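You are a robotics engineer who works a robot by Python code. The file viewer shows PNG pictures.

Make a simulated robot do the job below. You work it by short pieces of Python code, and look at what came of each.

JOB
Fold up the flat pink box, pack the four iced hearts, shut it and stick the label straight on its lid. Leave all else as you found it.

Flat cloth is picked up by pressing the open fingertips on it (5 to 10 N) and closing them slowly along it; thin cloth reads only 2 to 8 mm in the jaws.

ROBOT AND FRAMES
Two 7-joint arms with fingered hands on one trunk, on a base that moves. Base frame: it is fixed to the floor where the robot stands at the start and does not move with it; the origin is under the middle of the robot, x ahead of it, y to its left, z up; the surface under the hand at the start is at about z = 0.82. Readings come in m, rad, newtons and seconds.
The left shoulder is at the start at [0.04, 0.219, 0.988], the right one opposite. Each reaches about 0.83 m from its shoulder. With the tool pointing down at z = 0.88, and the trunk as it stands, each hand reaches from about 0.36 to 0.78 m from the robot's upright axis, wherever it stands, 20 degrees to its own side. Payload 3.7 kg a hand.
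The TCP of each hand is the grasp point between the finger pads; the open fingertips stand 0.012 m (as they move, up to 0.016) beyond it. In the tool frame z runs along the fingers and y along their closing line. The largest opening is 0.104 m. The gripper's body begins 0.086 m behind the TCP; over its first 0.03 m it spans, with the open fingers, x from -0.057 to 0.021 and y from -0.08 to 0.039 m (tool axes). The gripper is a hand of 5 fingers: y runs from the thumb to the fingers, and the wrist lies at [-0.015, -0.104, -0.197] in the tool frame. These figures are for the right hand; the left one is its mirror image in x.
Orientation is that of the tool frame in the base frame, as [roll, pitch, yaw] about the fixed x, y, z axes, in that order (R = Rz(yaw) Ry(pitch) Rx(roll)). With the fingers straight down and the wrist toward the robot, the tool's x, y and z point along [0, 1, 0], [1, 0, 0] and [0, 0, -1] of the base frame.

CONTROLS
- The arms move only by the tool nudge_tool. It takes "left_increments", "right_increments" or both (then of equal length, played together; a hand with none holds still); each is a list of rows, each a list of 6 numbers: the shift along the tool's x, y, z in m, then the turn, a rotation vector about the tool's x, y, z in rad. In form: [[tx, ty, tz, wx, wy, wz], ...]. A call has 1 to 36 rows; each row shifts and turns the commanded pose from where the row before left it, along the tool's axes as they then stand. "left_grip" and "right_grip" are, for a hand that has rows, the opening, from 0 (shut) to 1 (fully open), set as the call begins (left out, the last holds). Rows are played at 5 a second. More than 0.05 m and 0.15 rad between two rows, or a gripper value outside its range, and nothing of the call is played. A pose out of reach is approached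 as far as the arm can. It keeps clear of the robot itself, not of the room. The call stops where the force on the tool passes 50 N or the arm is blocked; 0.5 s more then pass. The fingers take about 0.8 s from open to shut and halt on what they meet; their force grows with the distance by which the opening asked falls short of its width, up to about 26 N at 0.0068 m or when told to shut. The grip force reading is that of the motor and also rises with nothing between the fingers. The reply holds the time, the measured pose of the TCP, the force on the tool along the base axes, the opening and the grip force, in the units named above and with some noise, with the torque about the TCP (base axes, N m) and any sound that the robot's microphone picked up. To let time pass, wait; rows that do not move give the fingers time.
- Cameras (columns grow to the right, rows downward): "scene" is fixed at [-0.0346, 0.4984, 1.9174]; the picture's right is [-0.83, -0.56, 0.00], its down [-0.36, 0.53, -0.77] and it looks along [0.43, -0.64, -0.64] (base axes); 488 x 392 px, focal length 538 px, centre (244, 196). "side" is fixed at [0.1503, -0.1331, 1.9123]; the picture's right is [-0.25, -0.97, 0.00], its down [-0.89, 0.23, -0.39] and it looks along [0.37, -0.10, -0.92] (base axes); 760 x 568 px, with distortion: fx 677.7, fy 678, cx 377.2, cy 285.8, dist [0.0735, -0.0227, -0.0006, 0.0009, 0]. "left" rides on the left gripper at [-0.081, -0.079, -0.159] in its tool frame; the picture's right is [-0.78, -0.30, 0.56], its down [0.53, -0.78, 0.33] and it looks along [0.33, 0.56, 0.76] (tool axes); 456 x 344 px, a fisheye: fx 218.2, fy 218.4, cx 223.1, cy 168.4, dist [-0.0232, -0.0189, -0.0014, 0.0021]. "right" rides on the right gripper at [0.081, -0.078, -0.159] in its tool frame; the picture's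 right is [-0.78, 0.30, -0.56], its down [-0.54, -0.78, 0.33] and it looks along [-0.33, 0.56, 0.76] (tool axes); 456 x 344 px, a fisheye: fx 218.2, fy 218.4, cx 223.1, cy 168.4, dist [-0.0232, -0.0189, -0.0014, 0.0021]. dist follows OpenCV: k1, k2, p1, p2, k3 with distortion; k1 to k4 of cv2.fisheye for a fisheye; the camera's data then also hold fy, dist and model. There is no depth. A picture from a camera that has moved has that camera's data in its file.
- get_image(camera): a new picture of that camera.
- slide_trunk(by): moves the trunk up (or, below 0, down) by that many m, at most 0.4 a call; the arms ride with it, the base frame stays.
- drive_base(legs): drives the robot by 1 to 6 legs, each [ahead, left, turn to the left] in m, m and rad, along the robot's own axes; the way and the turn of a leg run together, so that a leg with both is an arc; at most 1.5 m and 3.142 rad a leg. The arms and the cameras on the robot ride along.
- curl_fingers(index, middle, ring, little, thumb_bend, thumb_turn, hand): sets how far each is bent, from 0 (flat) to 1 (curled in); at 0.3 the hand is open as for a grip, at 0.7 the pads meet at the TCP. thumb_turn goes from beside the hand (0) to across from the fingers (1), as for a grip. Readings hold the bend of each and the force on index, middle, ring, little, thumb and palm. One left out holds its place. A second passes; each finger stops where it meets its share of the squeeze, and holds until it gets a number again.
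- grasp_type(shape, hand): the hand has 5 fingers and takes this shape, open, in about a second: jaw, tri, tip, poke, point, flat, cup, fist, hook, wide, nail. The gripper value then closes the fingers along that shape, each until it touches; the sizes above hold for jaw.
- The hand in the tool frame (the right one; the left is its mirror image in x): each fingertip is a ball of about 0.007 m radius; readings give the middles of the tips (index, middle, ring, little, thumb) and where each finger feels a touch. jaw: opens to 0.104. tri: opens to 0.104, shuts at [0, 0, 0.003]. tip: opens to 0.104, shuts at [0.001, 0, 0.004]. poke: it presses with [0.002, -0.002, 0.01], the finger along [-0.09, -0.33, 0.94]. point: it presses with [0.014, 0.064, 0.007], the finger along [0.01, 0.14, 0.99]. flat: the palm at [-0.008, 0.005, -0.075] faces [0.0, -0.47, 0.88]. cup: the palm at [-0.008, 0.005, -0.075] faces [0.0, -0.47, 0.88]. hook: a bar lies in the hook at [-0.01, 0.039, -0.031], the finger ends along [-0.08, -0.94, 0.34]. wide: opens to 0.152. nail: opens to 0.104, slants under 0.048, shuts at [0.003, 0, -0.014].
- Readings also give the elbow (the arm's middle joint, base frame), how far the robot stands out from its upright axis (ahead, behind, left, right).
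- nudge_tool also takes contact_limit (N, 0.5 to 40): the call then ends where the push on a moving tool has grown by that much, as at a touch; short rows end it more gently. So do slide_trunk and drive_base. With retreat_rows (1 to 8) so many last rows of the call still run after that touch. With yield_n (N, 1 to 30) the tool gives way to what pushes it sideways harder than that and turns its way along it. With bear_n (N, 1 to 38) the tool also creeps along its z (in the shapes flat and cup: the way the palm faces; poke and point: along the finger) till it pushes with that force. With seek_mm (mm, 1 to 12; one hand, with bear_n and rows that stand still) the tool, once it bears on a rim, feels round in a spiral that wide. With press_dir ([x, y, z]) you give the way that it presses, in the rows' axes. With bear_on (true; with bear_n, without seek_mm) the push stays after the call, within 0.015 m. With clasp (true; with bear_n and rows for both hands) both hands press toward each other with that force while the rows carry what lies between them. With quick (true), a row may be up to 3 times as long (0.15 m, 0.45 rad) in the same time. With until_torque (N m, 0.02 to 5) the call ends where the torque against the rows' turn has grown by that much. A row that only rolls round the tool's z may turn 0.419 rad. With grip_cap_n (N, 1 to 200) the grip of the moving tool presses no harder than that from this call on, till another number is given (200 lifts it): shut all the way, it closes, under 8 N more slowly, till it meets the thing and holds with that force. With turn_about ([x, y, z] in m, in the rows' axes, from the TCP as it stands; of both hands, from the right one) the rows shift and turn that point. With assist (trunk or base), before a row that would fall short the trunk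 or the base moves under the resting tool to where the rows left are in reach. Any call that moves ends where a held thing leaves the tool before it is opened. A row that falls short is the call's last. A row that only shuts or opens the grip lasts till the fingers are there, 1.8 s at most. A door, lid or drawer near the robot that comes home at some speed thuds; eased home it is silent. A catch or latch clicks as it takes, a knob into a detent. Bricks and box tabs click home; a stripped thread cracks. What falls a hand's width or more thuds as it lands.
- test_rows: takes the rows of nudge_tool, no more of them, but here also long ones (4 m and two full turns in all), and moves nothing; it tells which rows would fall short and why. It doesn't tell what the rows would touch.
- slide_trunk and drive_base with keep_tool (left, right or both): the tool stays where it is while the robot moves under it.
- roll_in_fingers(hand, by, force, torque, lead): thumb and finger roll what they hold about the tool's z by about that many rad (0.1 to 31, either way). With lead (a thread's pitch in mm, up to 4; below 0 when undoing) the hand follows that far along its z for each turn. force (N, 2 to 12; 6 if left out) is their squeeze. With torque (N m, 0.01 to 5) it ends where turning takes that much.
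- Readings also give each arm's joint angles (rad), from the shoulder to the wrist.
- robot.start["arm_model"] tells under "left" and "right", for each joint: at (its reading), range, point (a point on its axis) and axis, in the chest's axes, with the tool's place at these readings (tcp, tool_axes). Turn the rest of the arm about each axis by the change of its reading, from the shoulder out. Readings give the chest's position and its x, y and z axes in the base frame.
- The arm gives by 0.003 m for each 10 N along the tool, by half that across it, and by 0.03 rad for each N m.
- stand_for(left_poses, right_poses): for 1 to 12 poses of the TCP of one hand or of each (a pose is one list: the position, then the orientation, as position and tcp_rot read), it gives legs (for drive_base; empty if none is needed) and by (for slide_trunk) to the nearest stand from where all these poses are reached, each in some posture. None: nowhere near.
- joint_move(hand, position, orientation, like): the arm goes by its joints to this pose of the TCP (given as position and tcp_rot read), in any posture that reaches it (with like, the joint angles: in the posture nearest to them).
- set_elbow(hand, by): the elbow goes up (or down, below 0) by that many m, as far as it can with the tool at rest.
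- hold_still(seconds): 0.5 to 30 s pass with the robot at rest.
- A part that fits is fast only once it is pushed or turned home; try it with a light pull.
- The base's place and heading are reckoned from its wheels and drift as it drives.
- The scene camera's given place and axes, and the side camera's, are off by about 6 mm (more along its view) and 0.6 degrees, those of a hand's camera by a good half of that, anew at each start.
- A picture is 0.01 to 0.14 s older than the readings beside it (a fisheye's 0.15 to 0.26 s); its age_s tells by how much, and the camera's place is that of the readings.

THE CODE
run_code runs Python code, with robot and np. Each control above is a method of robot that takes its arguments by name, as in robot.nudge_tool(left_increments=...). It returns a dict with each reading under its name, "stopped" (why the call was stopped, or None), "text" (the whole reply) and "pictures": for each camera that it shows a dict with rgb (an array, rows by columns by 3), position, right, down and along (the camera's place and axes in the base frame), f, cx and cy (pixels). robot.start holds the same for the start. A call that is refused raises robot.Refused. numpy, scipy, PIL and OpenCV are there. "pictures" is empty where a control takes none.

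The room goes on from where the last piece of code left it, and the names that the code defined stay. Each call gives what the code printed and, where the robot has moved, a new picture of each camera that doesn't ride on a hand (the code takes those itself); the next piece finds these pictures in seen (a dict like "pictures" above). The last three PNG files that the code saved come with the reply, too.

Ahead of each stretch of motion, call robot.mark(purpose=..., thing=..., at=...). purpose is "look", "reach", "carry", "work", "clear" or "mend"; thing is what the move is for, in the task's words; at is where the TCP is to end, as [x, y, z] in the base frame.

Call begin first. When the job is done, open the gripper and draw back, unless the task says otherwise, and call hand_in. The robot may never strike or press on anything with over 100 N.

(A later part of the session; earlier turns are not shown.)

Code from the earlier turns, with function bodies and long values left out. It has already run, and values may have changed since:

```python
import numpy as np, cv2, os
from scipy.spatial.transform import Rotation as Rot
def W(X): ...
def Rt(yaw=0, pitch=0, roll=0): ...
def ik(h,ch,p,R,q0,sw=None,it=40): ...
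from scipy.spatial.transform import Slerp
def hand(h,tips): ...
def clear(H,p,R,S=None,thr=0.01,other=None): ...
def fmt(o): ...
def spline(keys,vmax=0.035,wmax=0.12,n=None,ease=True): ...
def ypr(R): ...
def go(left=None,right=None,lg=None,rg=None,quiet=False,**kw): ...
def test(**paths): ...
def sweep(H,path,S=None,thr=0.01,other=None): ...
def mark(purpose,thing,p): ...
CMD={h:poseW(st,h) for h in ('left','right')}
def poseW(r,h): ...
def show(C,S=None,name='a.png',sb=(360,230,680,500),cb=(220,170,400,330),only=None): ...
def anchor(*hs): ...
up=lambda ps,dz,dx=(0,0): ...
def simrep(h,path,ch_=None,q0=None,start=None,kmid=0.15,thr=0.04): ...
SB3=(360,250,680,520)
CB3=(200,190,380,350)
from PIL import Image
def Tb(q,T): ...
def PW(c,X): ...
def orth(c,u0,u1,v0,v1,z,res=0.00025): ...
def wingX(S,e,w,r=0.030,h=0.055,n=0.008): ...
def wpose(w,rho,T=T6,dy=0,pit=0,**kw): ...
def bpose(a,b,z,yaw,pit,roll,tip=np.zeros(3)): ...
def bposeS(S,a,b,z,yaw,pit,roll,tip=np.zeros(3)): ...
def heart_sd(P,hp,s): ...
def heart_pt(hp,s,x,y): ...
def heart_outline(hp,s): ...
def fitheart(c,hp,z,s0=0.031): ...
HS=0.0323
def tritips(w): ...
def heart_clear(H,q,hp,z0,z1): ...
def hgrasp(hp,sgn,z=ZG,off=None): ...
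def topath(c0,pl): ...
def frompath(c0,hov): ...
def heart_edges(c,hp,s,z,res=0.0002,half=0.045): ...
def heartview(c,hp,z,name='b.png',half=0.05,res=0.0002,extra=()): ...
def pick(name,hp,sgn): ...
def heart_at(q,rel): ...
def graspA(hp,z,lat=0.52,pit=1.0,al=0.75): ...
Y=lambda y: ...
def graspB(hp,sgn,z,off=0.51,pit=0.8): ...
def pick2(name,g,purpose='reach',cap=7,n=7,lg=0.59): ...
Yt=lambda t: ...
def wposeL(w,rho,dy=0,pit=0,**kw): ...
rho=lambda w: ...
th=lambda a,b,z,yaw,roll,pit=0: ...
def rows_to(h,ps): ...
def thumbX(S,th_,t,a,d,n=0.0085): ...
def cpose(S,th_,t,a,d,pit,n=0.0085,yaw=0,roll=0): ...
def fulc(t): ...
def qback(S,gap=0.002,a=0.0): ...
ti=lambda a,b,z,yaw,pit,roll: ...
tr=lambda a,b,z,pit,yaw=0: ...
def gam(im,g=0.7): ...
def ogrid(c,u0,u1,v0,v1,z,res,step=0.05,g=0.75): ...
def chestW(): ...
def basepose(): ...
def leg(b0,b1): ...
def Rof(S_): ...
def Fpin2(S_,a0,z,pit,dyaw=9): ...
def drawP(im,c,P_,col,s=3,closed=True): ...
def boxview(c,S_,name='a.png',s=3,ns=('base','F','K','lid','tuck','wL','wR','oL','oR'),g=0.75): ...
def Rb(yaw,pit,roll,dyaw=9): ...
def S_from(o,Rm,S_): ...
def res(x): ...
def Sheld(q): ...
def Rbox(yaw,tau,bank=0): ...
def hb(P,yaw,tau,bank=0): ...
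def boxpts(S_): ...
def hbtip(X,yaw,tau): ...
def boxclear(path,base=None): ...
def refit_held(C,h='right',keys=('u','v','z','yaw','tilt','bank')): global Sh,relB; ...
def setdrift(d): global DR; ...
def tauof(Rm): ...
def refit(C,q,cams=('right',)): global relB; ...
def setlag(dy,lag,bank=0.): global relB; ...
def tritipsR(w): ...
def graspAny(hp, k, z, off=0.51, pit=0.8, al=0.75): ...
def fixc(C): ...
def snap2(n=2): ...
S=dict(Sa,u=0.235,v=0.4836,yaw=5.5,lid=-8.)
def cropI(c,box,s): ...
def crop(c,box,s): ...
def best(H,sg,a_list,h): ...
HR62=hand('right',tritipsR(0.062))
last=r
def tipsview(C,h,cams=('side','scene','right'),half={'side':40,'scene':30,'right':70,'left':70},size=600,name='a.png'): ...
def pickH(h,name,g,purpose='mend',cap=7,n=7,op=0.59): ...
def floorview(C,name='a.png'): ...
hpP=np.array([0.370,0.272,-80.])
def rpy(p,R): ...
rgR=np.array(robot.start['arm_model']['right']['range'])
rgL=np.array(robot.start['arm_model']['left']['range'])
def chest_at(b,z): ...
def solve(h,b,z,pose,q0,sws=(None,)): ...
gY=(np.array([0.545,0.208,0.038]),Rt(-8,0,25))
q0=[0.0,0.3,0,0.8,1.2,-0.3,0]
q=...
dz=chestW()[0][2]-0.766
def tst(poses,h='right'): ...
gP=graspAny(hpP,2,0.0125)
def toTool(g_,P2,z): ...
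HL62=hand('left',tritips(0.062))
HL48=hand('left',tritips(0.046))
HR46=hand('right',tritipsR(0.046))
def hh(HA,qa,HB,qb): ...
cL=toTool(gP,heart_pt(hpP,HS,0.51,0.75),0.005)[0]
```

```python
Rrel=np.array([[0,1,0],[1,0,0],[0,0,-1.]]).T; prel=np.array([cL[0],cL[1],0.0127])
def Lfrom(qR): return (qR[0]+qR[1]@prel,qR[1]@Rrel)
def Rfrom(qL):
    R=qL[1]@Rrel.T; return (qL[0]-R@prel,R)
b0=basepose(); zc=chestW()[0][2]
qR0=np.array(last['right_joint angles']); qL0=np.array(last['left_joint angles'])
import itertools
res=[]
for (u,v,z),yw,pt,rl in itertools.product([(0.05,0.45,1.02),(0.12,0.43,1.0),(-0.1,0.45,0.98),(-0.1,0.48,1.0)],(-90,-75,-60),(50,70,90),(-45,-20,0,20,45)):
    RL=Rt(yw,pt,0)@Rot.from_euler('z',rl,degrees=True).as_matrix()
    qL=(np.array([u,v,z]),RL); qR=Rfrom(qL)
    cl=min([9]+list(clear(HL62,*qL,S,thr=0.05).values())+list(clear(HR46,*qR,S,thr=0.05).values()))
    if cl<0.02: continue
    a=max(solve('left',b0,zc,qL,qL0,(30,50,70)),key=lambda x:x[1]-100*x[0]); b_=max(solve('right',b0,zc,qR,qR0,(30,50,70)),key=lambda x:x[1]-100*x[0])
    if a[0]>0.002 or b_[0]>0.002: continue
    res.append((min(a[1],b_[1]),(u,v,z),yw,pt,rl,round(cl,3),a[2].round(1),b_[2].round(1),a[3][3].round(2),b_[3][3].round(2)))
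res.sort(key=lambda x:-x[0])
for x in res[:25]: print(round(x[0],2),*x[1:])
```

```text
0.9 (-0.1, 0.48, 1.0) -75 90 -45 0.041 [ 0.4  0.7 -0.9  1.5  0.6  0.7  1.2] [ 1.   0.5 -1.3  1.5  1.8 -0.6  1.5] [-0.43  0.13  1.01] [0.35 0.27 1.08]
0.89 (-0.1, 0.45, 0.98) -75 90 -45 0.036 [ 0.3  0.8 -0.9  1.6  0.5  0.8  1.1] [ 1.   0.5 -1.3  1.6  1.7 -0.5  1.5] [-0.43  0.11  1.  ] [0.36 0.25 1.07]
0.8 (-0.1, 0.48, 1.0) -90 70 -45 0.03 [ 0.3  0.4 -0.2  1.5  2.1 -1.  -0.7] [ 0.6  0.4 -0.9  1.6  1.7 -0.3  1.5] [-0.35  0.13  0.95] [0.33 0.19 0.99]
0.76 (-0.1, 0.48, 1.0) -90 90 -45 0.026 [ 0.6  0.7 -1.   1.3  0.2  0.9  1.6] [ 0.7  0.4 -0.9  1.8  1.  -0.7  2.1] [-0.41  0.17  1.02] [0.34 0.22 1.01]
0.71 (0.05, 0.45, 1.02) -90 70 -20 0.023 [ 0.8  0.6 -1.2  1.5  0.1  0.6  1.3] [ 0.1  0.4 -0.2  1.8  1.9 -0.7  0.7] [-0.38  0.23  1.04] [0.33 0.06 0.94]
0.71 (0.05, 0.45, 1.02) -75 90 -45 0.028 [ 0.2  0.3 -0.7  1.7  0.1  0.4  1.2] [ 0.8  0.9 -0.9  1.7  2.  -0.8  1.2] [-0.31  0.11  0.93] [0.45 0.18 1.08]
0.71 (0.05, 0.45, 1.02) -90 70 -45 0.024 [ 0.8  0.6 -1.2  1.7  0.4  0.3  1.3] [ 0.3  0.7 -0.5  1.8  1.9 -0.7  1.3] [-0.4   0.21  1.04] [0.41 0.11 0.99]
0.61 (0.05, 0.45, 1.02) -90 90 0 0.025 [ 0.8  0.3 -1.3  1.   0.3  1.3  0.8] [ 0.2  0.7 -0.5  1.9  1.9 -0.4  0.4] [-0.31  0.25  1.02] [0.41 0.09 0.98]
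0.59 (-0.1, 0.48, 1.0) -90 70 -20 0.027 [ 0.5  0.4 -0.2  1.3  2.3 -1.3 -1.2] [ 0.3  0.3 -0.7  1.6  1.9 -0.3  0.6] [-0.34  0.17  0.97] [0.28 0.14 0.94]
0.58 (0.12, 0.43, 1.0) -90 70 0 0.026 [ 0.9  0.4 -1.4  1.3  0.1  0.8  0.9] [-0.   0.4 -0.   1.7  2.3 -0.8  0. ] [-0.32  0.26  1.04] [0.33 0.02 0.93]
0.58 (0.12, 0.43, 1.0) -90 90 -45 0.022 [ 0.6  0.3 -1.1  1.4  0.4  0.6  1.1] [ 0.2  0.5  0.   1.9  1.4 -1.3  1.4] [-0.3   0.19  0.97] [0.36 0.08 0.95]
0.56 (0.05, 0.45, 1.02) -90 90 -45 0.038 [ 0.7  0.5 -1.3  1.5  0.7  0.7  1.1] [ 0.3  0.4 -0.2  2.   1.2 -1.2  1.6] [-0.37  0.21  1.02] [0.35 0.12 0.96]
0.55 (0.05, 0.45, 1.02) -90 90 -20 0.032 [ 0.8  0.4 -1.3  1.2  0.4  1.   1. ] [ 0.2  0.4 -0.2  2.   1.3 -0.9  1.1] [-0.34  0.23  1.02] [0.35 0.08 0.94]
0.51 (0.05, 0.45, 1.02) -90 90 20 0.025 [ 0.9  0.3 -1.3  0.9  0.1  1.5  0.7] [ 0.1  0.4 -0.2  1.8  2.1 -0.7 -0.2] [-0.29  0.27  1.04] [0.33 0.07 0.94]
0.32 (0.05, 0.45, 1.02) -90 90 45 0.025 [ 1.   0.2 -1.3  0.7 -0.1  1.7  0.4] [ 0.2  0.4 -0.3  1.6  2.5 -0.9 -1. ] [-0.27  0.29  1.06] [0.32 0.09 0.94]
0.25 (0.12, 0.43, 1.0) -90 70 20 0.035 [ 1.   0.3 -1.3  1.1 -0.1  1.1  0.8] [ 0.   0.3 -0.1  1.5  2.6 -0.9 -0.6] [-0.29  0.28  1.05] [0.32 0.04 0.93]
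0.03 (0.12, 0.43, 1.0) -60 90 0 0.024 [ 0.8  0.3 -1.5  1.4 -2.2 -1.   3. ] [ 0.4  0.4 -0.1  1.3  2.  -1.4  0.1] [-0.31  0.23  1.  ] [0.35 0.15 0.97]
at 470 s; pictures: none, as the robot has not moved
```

```python
res=[]
for (u,v),z,yw,pt,rl in itertools.product([(-0.1,0.50),(-0.05,0.50),(-0.14,0.50)],(0.96,0.98,1.0),(-80,-70),(80,90,100),(-60,-45,-30)):
    RL=Rt(yw,pt,0)@Rot.from_euler('z',rl,degrees=True).as_matrix()
    qL=(np.array([u,v,z]),RL); qR=Rfrom(qL)
    cs={**{('L',k):v_ for k,v_ in clear(HL62,*qL,S,thr=0.06).items()},**{('R',k):v_ for k,v_ in clear(HR46,*qR,S,thr=0.06).items()}}
    kk=min(cs,key=cs.get) if cs else None; cl=cs[kk] if cs else 0.06
    if cl<0.025: continue
    a=solve('left',b0,zc,qL,[0.4,0.7,-0.9,1.5,0.6,0.7,1.2],(50,))[0]; b_=solve('right',b0,zc,qR,[1,0.5,-1.3,1.5,1.8,-0.6,1.5],(55,))[0]
    if a[0]>0.002 or b_[0]>0.002: continue
    res.append((min(a[1],b_[1]),(u,v,z),yw,pt,rl,round(cl,3),kk,a[2].round(1),b_[2].round(1),a[3][5].round(2),b_[3][5].round(2)))
res.sort(key=lambda x:(x[1][2],-x[0]))
for x in res[:30]: print(round(x[0],2),*x[1:])
```

```text
0.87 (-0.05, 0.5, 0.98) -80 90 -60 0.029 ('R', ('tuck', 'wrist')) [ 0.4  0.5 -0.7  1.5  0.1  0.5  1.7] [ 0.8  0.5 -0.9  1.4  1.6 -0.9  1.6] [-0.23  0.38  0.91] [0.17 0.48 1.07]
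0.77 (-0.1, 0.5, 0.98) -80 90 -60 0.033 ('L', ('board', 'wrist')) [ 0.3  0.6 -0.6  1.5 -0.1  0.6  1.9] [ 0.9  0.4 -1.   1.4  1.6 -0.9  1.7] [-0.28  0.38  0.91] [0.12 0.48 1.07]
0.72 (-0.14, 0.5, 0.98) -80 80 -45 0.025 ('R', ('wL', 'wrist')) [ 0.3  0.6 -0.4  1.4 -0.4  0.8  1.9] [ 0.8  0.3 -1.1  1.4  1.8 -0.5  1.3] [-0.33  0.4   0.93] [0.09 0.46 1.02]
0.68 (-0.14, 0.5, 0.98) -80 90 -60 0.033 ('L', ('board', 'wrist')) [ 0.3  0.6 -0.5  1.4 -0.2  0.7  2.1] [ 0.9  0.3 -1.   1.3  1.5 -0.8  1.8] [-0.32  0.38  0.91] [0.08 0.48 1.07]
0.91 (-0.05, 0.5, 1.0) -80 90 -45 0.028 ('L', ('board', 'wrist')) [ 0.4  0.5 -0.7  1.4  0.1  0.7  1.5] [ 0.8  0.5 -0.9  1.6  1.6 -0.8  1.5] [-0.23  0.4   0.92] [0.17 0.45 1.07]
0.9 (-0.05, 0.5, 1.0) -80 80 -45 0.03 ('R', ('tuck', 'wrist')) [ 0.4  0.6 -0.7  1.5 -0.2  0.5  1.8] [ 0.7  0.5 -0.9  1.5  1.9 -0.7  1.3] [-0.24  0.4   0.95] [0.18 0.46 1.04]
0.88 (-0.05, 0.5, 1.0) -80 90 -60 0.039 ('R', ('ledge', 'cam')) [ 0.4  0.5 -0.7  1.5  0.1  0.4  1.7] [ 0.9  0.5 -0.9  1.5  1.6 -1.   1.7] [-0.23  0.38  0.93] [0.17 0.48 1.09]
0.81 (-0.1, 0.5, 1.0) -80 90 -45 0.028 ('L', ('board', 'wrist')) [ 0.4  0.5 -0.6  1.4 -0.1  0.8  1.7] [ 0.9  0.4 -1.   1.5  1.5 -0.7  1.6] [-0.28  0.4   0.92] [0.12 0.45 1.07]
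0.81 (-0.1, 0.5, 1.0) -80 80 -45 0.029 ('R', ('tuck', 'wrist')) [ 0.3  0.6 -0.5  1.5 -0.3  0.6  1.9] [ 0.8  0.4 -1.   1.4  1.8 -0.6  1.3] [-0.29  0.4   0.95] [0.13 0.46 1.04]
0.78 (-0.1, 0.5, 1.0) -80 90 -60 0.039 ('R', ('ledge', 'cam')) [ 0.3  0.6 -0.6  1.5 -0.1  0.5  2. ] [ 0.9  0.4 -1.   1.4  1.6 -0.9  1.8] [-0.28  0.38  0.93] [0.12 0.48 1.09]
0.74 (-0.14, 0.5, 1.0) -80 80 -30 0.032 ('R', ('wL', 'wrist')) [ 0.4  0.6 -0.5  1.3 -0.3  1.   1.7] [ 0.8  0.3 -1.1  1.4  1.9 -0.4  1.1] [-0.34  0.42  0.94] [0.09 0.44 1.01]
0.73 (-0.14, 0.5, 1.0) -80 80 -45 0.041 ('R', ('wL', 'wrist')) [ 0.3  0.6 -0.4  1.4 -0.4  0.7  2. ] [ 0.8  0.3 -1.1  1.4  1.7 -0.6  1.4] [-0.33  0.4   0.95] [0.09 0.46 1.04]
0.73 (-0.14, 0.5, 1.0) -80 90 -45 0.028 ('L', ('board', 'wrist')) [ 0.3  0.6 -0.5  1.3 -0.1  0.9  1.8] [ 0.9  0.3 -1.   1.5  1.4 -0.7  1.7] [-0.32  0.4   0.92] [0.08 0.45 1.07]
0.69 (-0.14, 0.5, 1.0) -80 90 -60 0.039 ('R', ('ledge', 'cam')) [ 0.3  0.6 -0.4  1.5 -0.3  0.6  2.1] [ 1.   0.3 -1.   1.4  1.5 -0.9  1.8] [-0.32  0.38  0.93] [0.08 0.48 1.09]
0.67 (-0.14, 0.5, 1.0) -70 90 -45 0.038 ('R', ('tuck', 'wrist')) [ 0.2  0.6 -0.5  1.5  0.1  0.7  1.5] [ 1.   0.3 -1.   1.3  1.7 -0.8  1.3] [-0.3   0.37  0.92] [0.09 0.49 1.07]
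0.63 (-0.14, 0.5, 1.0) -80 80 -60 0.033 ('R', ('tuck', 'wrist')) [ 0.2  0.7 -0.4  1.6 -0.6  0.5  2.4] [ 0.9  0.3 -1.   1.3  1.8 -0.7  1.6] [-0.33  0.38  0.97] [0.09 0.48 1.06]
at 470 s; pictures: none, as the robot has not moved
```

```python
RLh=Rt(-80,90,0)@Rot.from_euler('z',-50,degrees=True).as_matrix()
hoL=(np.array([-0.09,0.465,1.01]),RLh); hoR=Rfrom(hoL)
print(fmt(clear(HL62,*hoL,S,thr=0.06)),'|',fmt(clear(HR46,*hoR,S,thr=0.06)))
anchor('left','right')
qd=CMD['right']
gP=graspAny(hpP,2,0.0125)
lowR=(np.array([gP[0][0],gP[0][1]-0.012,0.075+dz]),gP[1])
kR=[qd,up(qd,0.056)+(0.015,),(np.array([0.285,0.42,0.915]),Rt(72,0.6,3)),(np.array([0.325,0.31,0.895]),Rt(45,0.6,0)),(np.array([0.355,0.262,0.76]),Rt(5,0.8,0)),lowR]
pR=spline(kR,vmax=0.045,wmax=0.14); n=len(pR)
waitL=(np.array([-0.17,0.29,0.99]),RLh)
pL=spline([CMD['left'],(np.array([-0.17,0.37,1.04]),Slerp([0,1],Rot.from_matrix([CMD['left'][1],RLh]))(0.5).as_matrix()),waitL],n=n)
print(n)
sweep(HR62,pR,S,thr=0.04); oR=simrep('right',pR,thr=0.06)
sweep(HL62,pL,S,thr=0.06); oL=simrep('left',pL,thr=0.06)
print(test(left=pL,right=pR))
print('down: left',fmt(clear(HL62,waitL[0]-[0,0,0.3],waitL[1],None,thr=0.09)),' right',fmt(clear(HR62,lowR[0]-[0,0,0.3],lowR[1],None,thr=0.09)))
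```

```text
board/wrist:58 counter/wrist:58 | 
22
clear(22 rows): F/index:33@5 F/middle:34@6 F/thumb:28@0 F/thumb1:30@0 K/little:18@0 K/little1:18@0 K/middle:22@0 K/middle1:23@0 K/ring:18@0 K/ring1:18@0 base/index:21@0 base/middle:22@0 base/thumb:22@0 counter/index:23@0 counter/middle:24@0 counter/thumb:24@0 eFR/thumb:22@0 eFR/thumb1:27@0 eKR/thumb:29@0 iR/thumb:18@0 iR/thumb1:21@0 lid/little:10@0 lid/little1:6@0 lid/middle:22@0 lid/middle1:22@0 lid/palm:7@0 lid/ring:18@0 lid/ring1:18@0 oR/thumb:22@0 oR/thumb1:24@0 sR/thumb:18@0 sR/thumb1:21@0 tuck/little:31@4 tuck/little1:11@3 tuck/palm:12@3 tuck/ring1:26@3 wR/flange:10@0 wR/palm:14@0 wR/thumb:36@2 wR/thumb1:34@2
right margin 0.32@11 links: wallR:26@8 | end elbow [ 0.214 -0.041  0.914] q [-0.24 -0.02  0.39  1.19 -0.22 -0.32  0.43]
clear(22 rows): 
left margin 0.03@6 links:  | end elbow [-0.509  0.007  1.083] q [-0.23  1.15 -0.69  1.95  0.58  0.97  1.08]
test: every row is in reach
left fingertips at the last pose, as now bent (base frame): [[0.345, 0.087, 1.019], [0.356, 0.086, 1.006], [0.34, 0.147, 0.966], [0.347, 0.153, 0.957], [0.298, 0.091, 0.967]]
right fingertips at the last pose, as now bent (base frame): [[0.191, -0.438, 0.53], [0.178, -0.451, 0.53], [0.137, -0.427, 0.589], [0.128, -0.434, 0.595], [0.138, -0.389, 0.53]]
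None
down: left counter/index:67 counter/index1:67 counter/little:69 counter/little1:61 counter/middle:47 counter/middle1:47 counter/palm:60 counter/ring:71 counter/ring1:65  right counter/index:77 counter/index1:77 counter/middle:79 counter/middle1:79
at 470 s; pictures: scene, side
```

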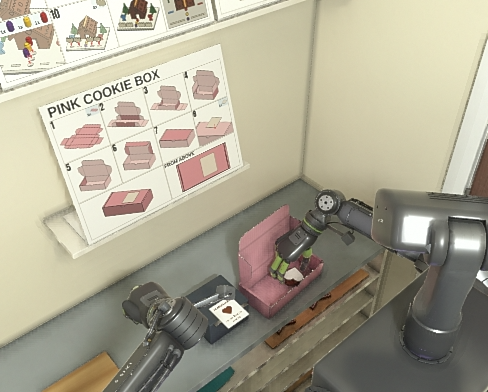

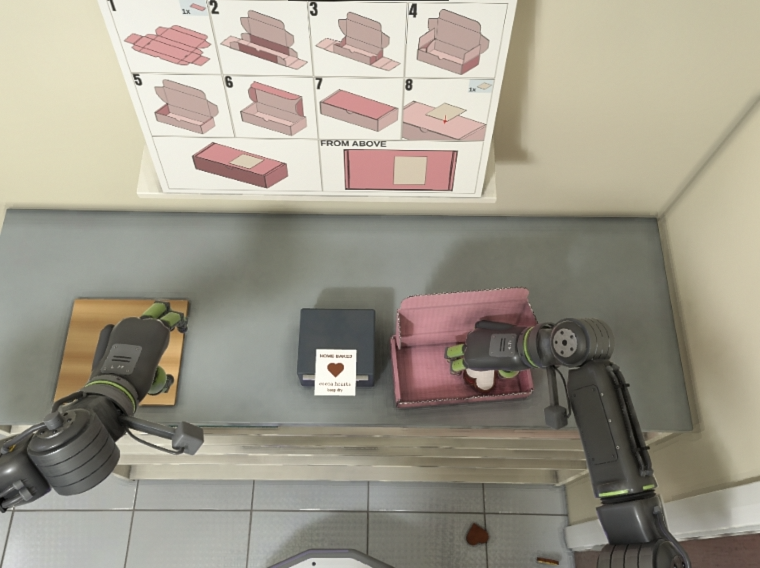

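```python
sl=Slerp([0,1],Rot.from_matrix([CMD['left'][1],RLh]))
kR=[qd,up(qd,0.056)+(0.015,),(np.array([0.27,0.42,0.912]),Rt(62,0.6,3)),(np.array([0.285,0.315,0.875]),Rt(22,0.6,0)),(np.array([0.33,0.268,0.75]),Rt(-12,0.8,0)),lowR]
pR=spline(kR,vmax=0.045,wmax=0.14); n=len(pR)
waitL=(np.array([-0.17,0.285,0.98]),RLh)
pL=spline([CMD['left'],(np.array([-0.165,0.42,1.01]),sl(0.35).as_matrix()),(np.array([-0.168,0.36,0.99]),sl(0.7).as_matrix()),waitL],n=n)
print(n)
sweep(HR62,pR,S,thr=0.02); oR=simrep('right',pR,thr=0.08)
print([tuple(x[1].round(2)) for x in oR[::3]])
sweep(HL62,pL,S,thr=0.06); oL=simrep('left',pL,thr=0.06)
print([round(x[2],2) for x in oL])
```

```text
26
clear(26 rows): K/little:19@0 K/little1:19@0 K/ring:19@0 K/ring1:19@0 iR/thumb:18@0 lid/little:10@0 lid/little1:6@0 lid/palm:7@0 lid/ring:18@0 lid/ring1:18@0 sR/thumb:18@0 tuck/little1:11@3 tuck/palm:12@3 wR/flange:10@0 wR/palm:15@0
right margin 0.19@14 links: wallR:18@14 | end elbow [ 0.217 -0.043  0.915] q [-0.25 -0.01  0.37  1.19 -0.24 -0.33  0.47]
[(np.float64(0.41), np.float64(0.17), np.float64(1.03)), (np.float64(0.41), np.float64(0.18), np.float64(1.04)), (np.float64(0.45), np.float64(0.13), np.float64(1.04)), (np.float64(0.5), np.float64(0.06), np.float64(1.11)), (np.float64(0.53), np.float64(0.03), np.float64(1.18)), (np.float64(0.53), np.float64(0.03), np.float64(1.18)), (np.float64(0.5), np.float64(-0.03), np.float64(1.1)), (np.float64(0.35), np.float64(-0.11), np.float64(0.97)), (np.float64(0.23), np.float64(-0.06), np.float64(0.92))]
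clear(26 rows): 
left margin 0.13@4 links:  | end elbow [-0.507  0.007  1.079] q [-0.22  1.13 -0.72  1.92  0.57  1.    1.07]
[np.float64(0.15), np.float64(0.14), np.float64(0.14), np.float64(0.13), np.float64(0.13), np.float64(0.14), np.float64(0.14), np.float64(0.15), np.float64(0.17), np.float64(0.18), np.float64(0.2), np.float64(0.22), np.float64(0.24), np.float64(0.26), np.float64(0.28), np.float64(0.31), np.float64(0.33), np.float64(0.36), np.float64(0.39), np.float64(0.42), np.float64(0.45), np.float64(0.48), np.float64(0.52), np.float64(0.55), np.float64(0.58), np.float64(0.59)]
at 470 s; pictures: none, as the robot has not moved
```

```python
kR=[qd,up(qd,0.056)+(0.015,),(np.array([0.275,0.42,0.912]),Rt(75,0.6,3)),(np.array([0.29,0.325,0.875]),Rt(60,0.6,0)),(np.array([0.335,0.285,0.74]),Rt(18,0.8,0)),lowR]
pR=spline(kR,vmax=0.045,wmax=0.14); n=len(pR)
pL=spline([CMD['left'],(np.array([-0.165,0.42,1.01]),sl(0.35).as_matrix()),(np.array([-0.168,0.36,0.99]),sl(0.7).as_matrix()),waitL],n=n)
sweep(HR62,pR[5:],S,thr=0.04); oR=simrep('right',pR,thr=0.08)
cl=min(min([9]+[v for k,v in clear(HR62,*q_,S,thr=0.04).items()]) for q_ in pR[6:]); print(n,cl)
if cl>0.022:
    mark('mend','pink iced heart',[*lowR[0][:2],lowR[0][2]])
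    r=go(left=pL,right=pR,lg=0.59)
    C=snap2(1); floorview(C)
    show(C,S,'b.png',SB3,CB3)
```

```text
clear(18 rows): F/index:31@0 F/middle:30@1 F/thumb:31@0 counter/middle:33@7 counter/middle1:33@7
right margin 0.38@22 links: wallR:20@11 | end elbow [ 0.213 -0.041  0.914] q [-0.24 -0.03  0.4   1.19 -0.22 -0.32  0.41]
23 0.029881103539355552
t=475.4 stopped=None
  left p [-0.1711  0.2863  0.9801] ypr [-79.9  90.2  49.7] dcmd [-1.1  1.3  0.1] F [ 0.5 -0.1  0. ] w 0.0595 ff [0.0, 0.0, 0.0, 0.0, 0.0, 0.1] elb [-0.36  -0.101  0.965] m0.61 sw51
  right p [0.3644 0.2599 0.5335] ypr [-35.1   0.8  -0.1] dcmd [ 0.1 -0.4 -1. ] F [ 0.3 -0.2 -0.1] w 0.0568 ff [0.0, 0.0, 0.1, 0.0, 0.0, 0.0] elb [ 0.21  -0.037  0.912] m0.36 sw10
  > left joints allow a turn about the tool's z of: [5.585, -1.396] | right joints allow a turn about the tool's z of: [0.175, -2.094] | stops so far: 1
at 475 s; pictures: scene, side, a.png, b.png
```

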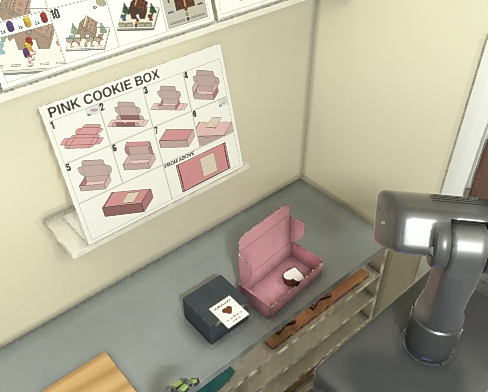

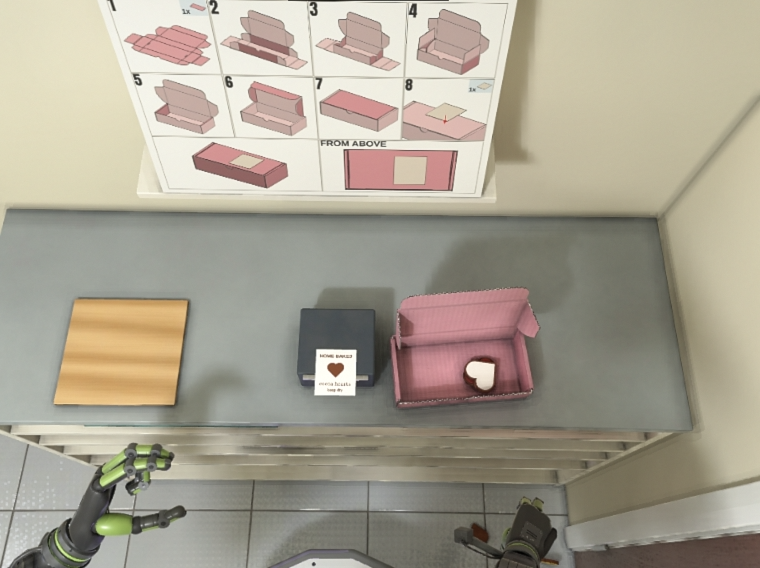

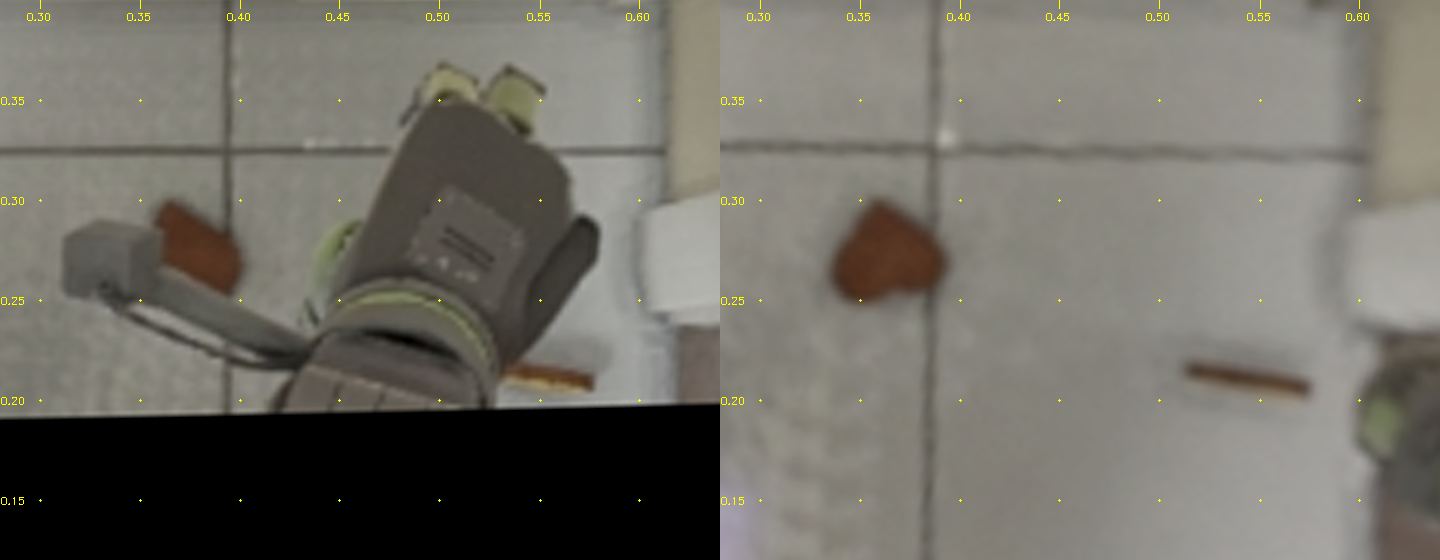

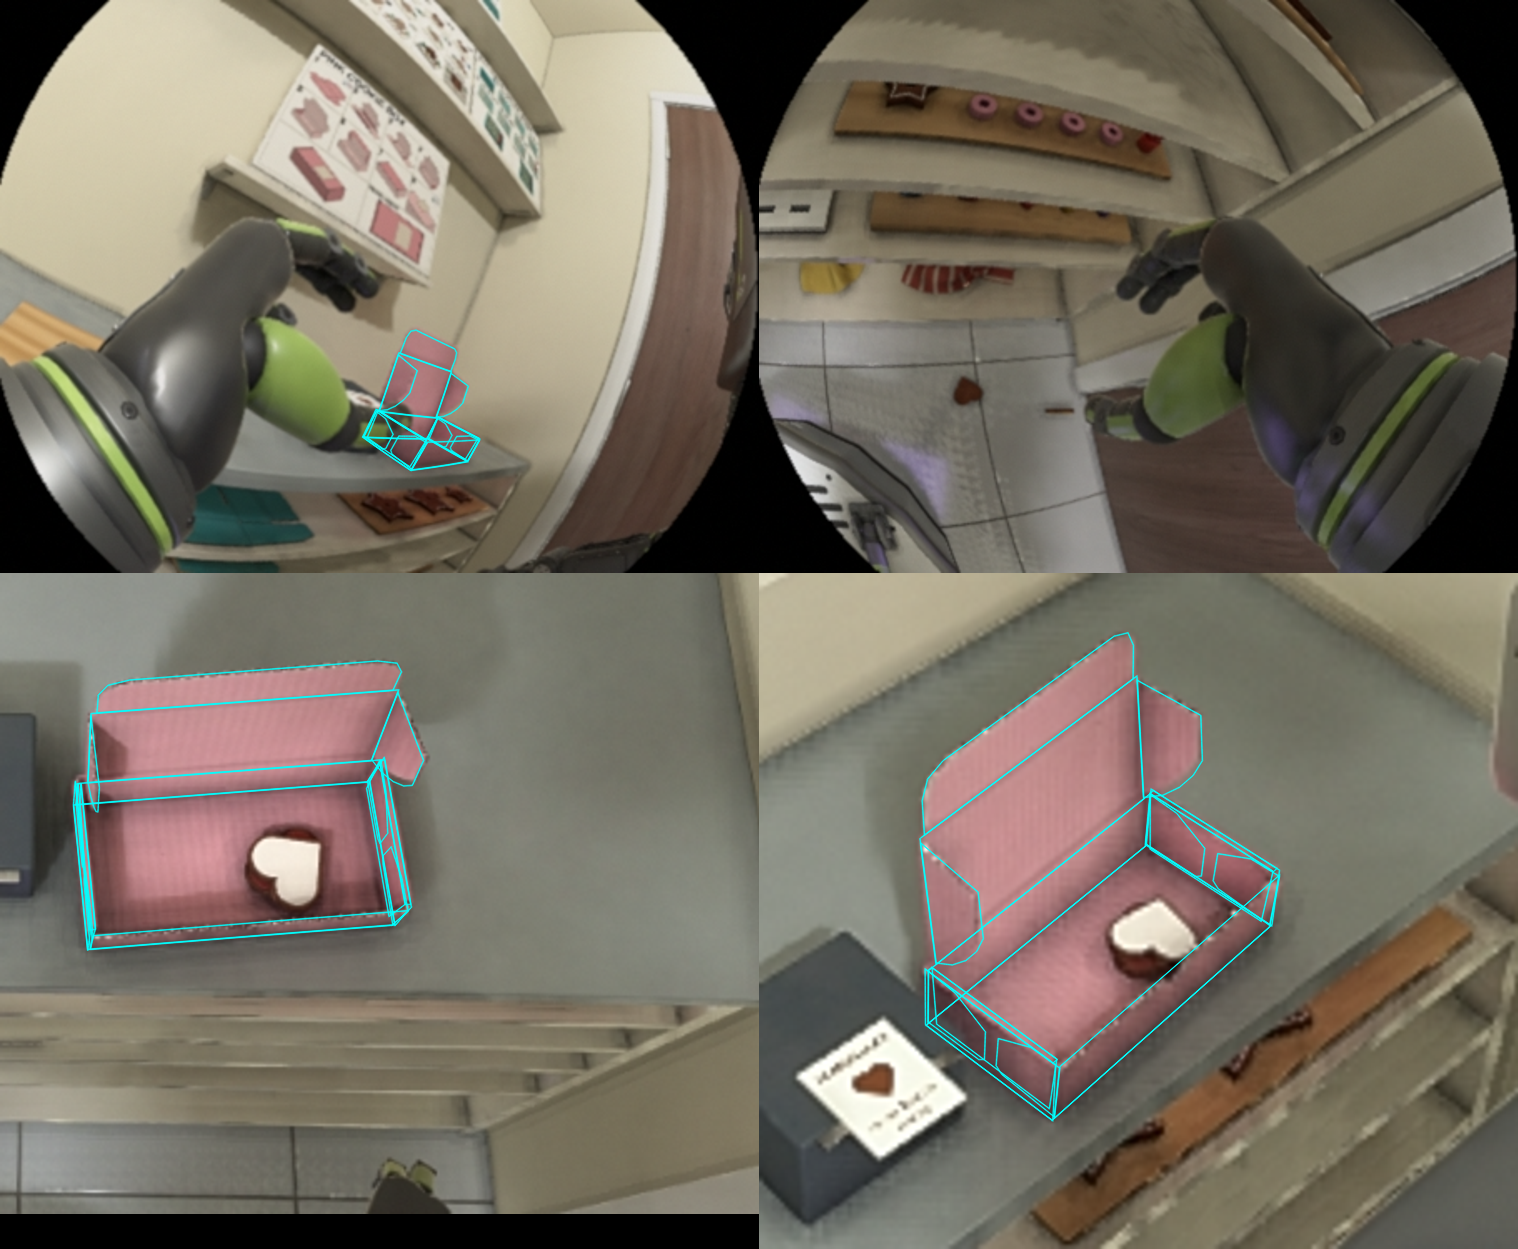

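```python
mark('mend','pink iced heart',[lowR[0][0],lowR[0][1],0.075])
r=robot.slide_trunk(by=-0.4); last=r; print(r['stopped'],poseW(last,'right')[0],last['trunk travel left (down, up)'],last['time_s'])
if r['stopped'] is None:
    r=robot.slide_trunk(by=max(-0.06,last['trunk travel left (down, up)'][0]+0.002)); last=r
    print(r['stopped'],poseW(last,'right')[0],last['trunk travel left (down, up)'],last['time_s'],chestW()[0])
anchor('left','right')
C=snap2(2)
print(ypr(poseW(last,'right')[1]),W(last['right_elbow']),last['right_joint angles'])
Image.fromarray(gam(C['right']['rgb'],0.75)).resize((1368,1032),Image.LANCZOS).save('b.png')
hpP=np.array([0.365,0.274,-80.])
Image.fromarray(gam(heartview(C['right'],hpP,0.0095,None,half=0.06,res=0.0002),0.7)).save('a.png')
```

```text
None [0.3633 0.2602 0.1336] [-0.064, 0.408] 480.9
None [0.364  0.2597 0.0743] [-0.004, 0.468] 482.2 [-0.0038 -0.0232  0.7655]
[-35.0897   0.8361  -0.0573] [ 0.2114 -0.0347  0.4514] [-0.227, -0.047, 0.431, 1.189, -0.199, -0.319, 0.354]
at 482 s; pictures: scene, side, b.png, a.png
```

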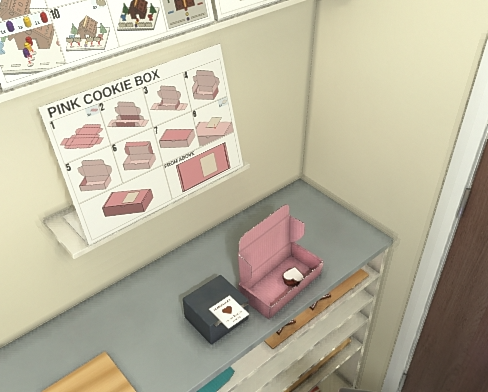

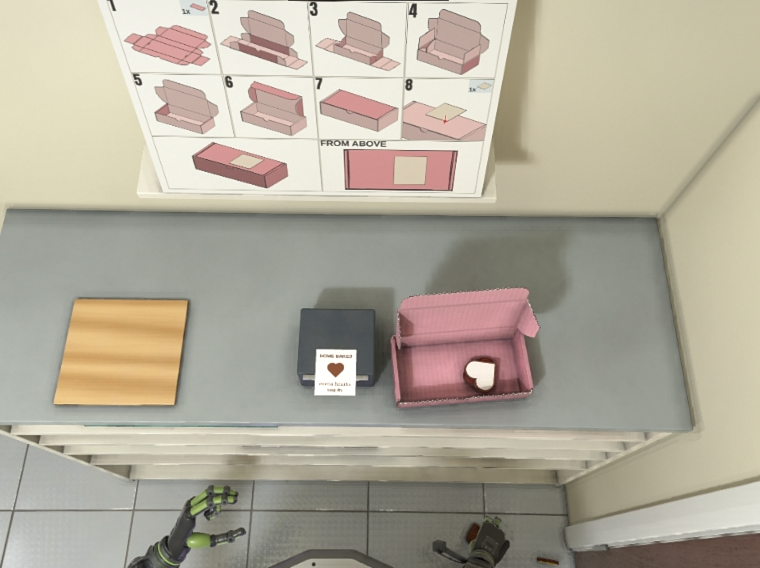

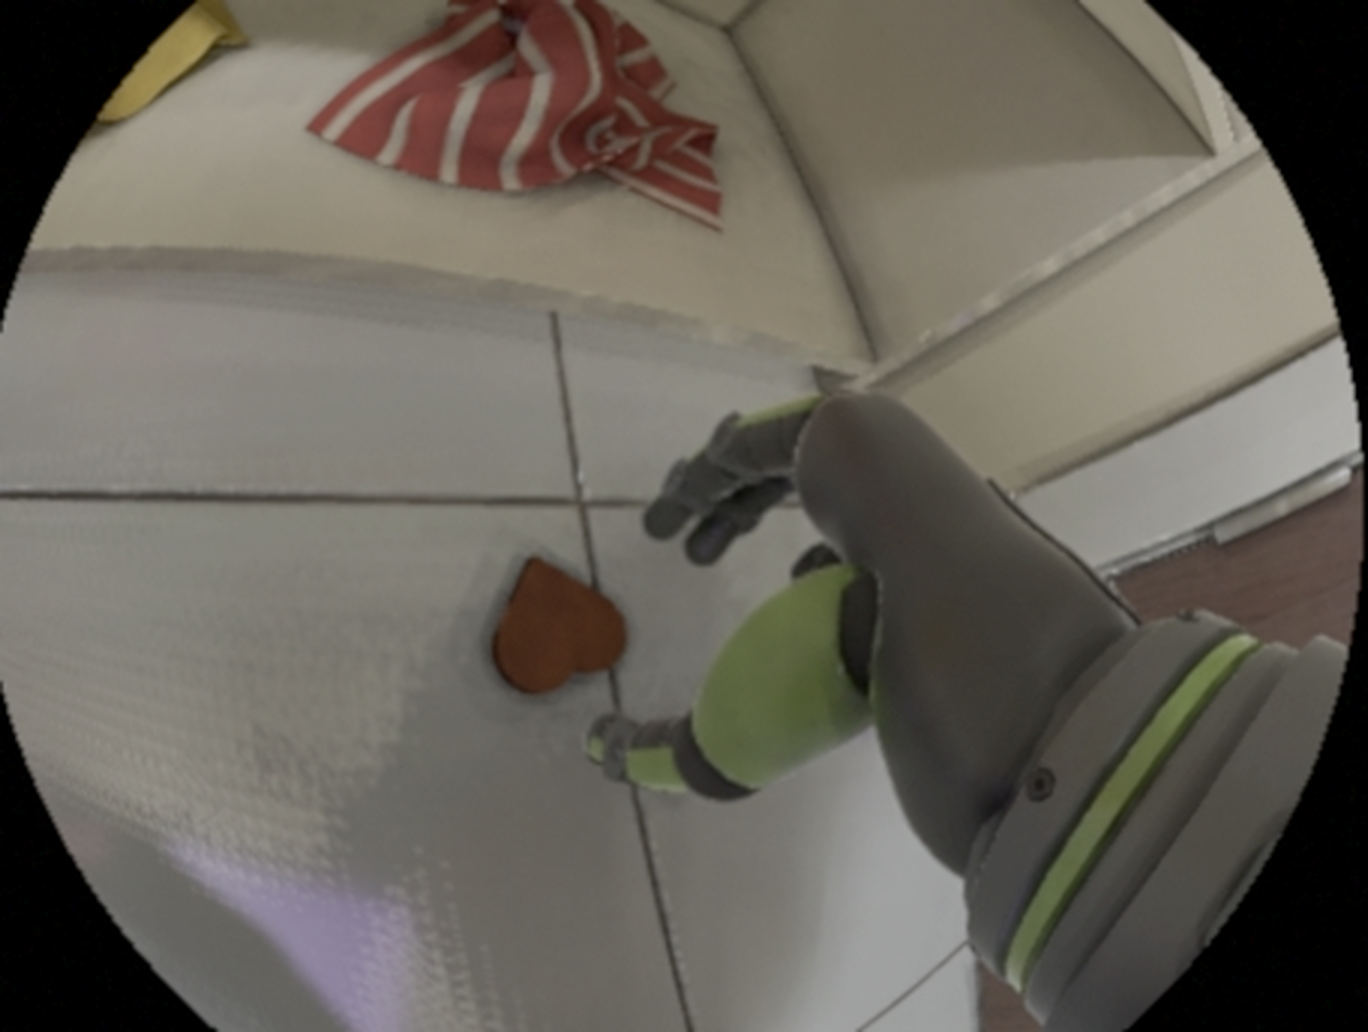

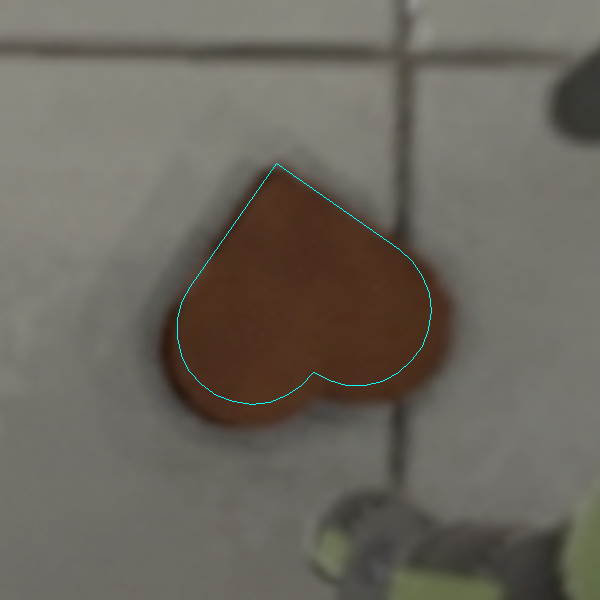

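```python
x,e=fitheart(C['right'],hpP,0.0095,s0=0.0323); print(x,e)
x5,e=fitheart(C['right'],hpP,0.007,s0=0.0323); print(x5,e)
def hv2(c,hp,z,g_=None,half=0.05,res=0.0002,gm=0.6):
    im=gam(orth(c,hp[0]-half,hp[0]+half,hp[1]-half,hp[1]+half,z,res),gm).copy()
    f=lambda o_: np.round(np.stack([(o_[:,0]-hp[0]+half)/res,(hp[1]+half-o_[:,1])/res],1)).astype(np.int32)
    cv2.polylines(im,[f(heart_outline(hp,HS))],True,(0,255,255),1)
    if g_ is not None:
        T=g_[0]+tritipsR(0.061)[[0,1,4]]@g_[1].T
        for t in f(T): cv2.circle(im,tuple(map(int,t)),int(0.007/res),(255,255,0),1)
    return im
hpP=np.array([x[0]+0.0003,x[1]+0.0003,x[2]])
gP=graspAny(hpP,2,0.0125)
Image.fromarray(hv2(C['right'],hpP,0.0095,gP)).resize((900,900)).save('a.png')
print(gP[0],ypr(gP[1])); print(tst([up(gP,0.02),gP,up(gP,-0.006)]))
```

```text
[  0.3654   0.2714 -77.9506   0.032 ] 0.2814122137663917
[  0.3666   0.2718 -77.9443   0.0323] 0.2771472606248431
[0.3601 0.2718 0.0125] [-32.9506   0.8     -0.    ]
every row is in reach
right fingertips at the last pose, as now bent (base frame): [[0.205, -0.437, 0.002], [0.193, -0.45, 0.002], [0.151, -0.428, 0.061], [0.142, -0.435, 0.067], [0.15, -0.39, 0.002]]
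at 482 s; pictures: scene, side, a.png
```

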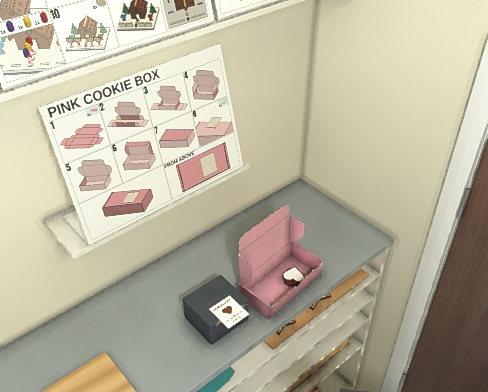

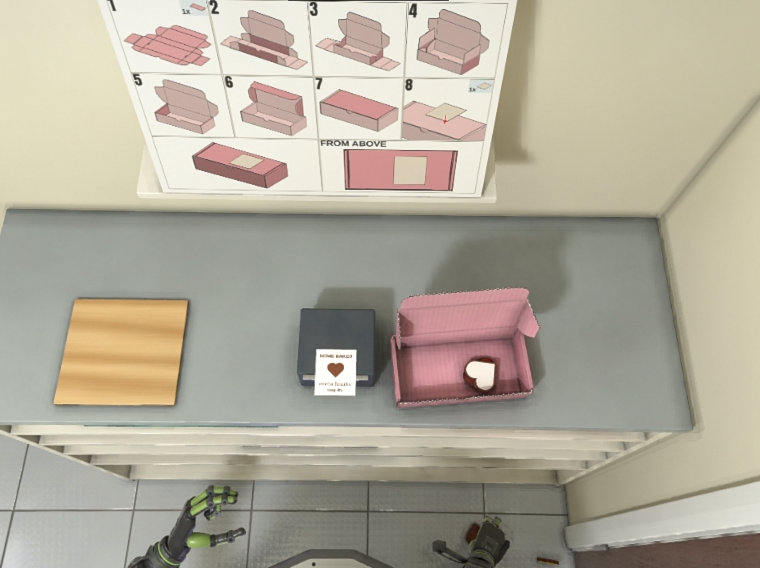

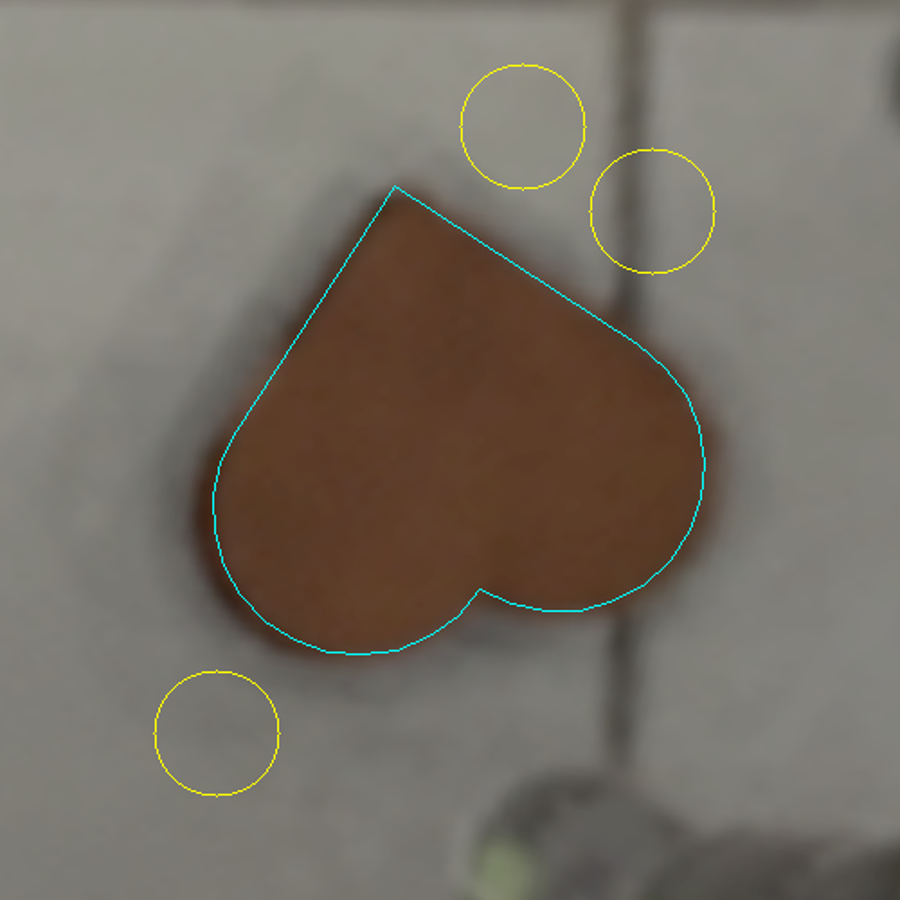

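```python
hpP=hpP+[0.0004,0,0]; gP=graspAny(hpP,2,0.0130)
q=pickH('right','pink',gP)
C=snap2(2); Cpink0=C
Image.fromarray(gam(C['right']['rgb'],0.7)[130:290,150:310]).resize((960,960),Image.LANCZOS).save('a.png')
```

```text
t=483.9 stopped=None
  right p [0.3585 0.2713 0.0147] ypr [-33.3   1.   -0.2] dcmd [-1.9 -0.5 -2.3] F [-0.  -0.7  0.2] w 0.0607 ff [0.0, 0.0, 0.0, 0.1, 0.1, 0.1] elb [0.225 0.031 0.452] m0.39 sw-0
  > right joints allow a turn about the tool's z of: [0.175, -0.873] | stops so far: 1
t=485.1 stopped=stopped in row 3 (right hand): the force on the tool changed by as much as was asked; the commanded pose now lies on the row's line, as far along as the tool got
  right p [0.3609 0.2737 0.0122] ypr [-33.3   0.8  -0.2] dcmd [0.4 1.9 2.2] F [1.  0.2 1.2] w 0.061 ff [0.0, 0.0, 0.0, 0.1, 0.9, 0.0] elb [0.226 0.037 0.451] m0.40 sw-1
  > right_touch: [-, -, -, -, [0.0025, -0.0435, 0.0122]] | right joints allow a turn about the tool's z of: [0.175, -0.873] | stops so far: 1 | stopped in row 3 (right hand): the force on the tool changed by as much as was asked; the commanded pose now lies on the row's line, as far along as the tool got
touch [0.3609 0.2737 0.0122] [0.0, 0.0, 0.0, 0.1, 0.9, 0.0] [-0.1, -1.0, 1.2] stopped in row 3 (right hand): the force on the tool changed by as much as was asked; the commanded pose now lies on the row's line, as far along as the tool got
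t=486.9 stopped=None
  left p [-0.1706  0.2862  0.5205] ypr [-79.9  90.2  49.7] dcmd [ 0.3  0.2 -0.1] F [-0.3  0.3  0.7] w 0.0595 ff [0.1, 0.0, 0.1, 0.0, 0.1, 0.1] elb [-0.357 -0.108  0.509] m0.61 sw51
  right p [0.361  0.27   0.0118] ypr [-32.6   0.7  -0.1] dcmd [ 0.6 -1.8 -0.4] F [-0.5 -0.7  1.6] w 0.0452 ff [3.3, 3.4, 0.0, 0.0, 8.5, 0.1] elb [0.227 0.036 0.451] m0.40 sw1
  > right_touch: [[0.0091, 0.0229, 0.0041], [-0.0092, 0.0224, 0.0035], -, -, [0.0018, -0.0295, 0.0049]] | right joints allow a turn about the tool's z of: [0.175, -0.873] | stops so far: 1
[[0.009, 0.0283, 0.0045], [-0.009, 0.0276, 0.0039], [-0.0253, -0.0064, -0.063], [-0.0353, -0.0073, -0.0686], [0.0002, -0.0346, 0.0029]] [3.3, 3.4, 0.0, 0.0, 8.5, 0.1]
at 487 s; pictures: scene, side, a.png
```

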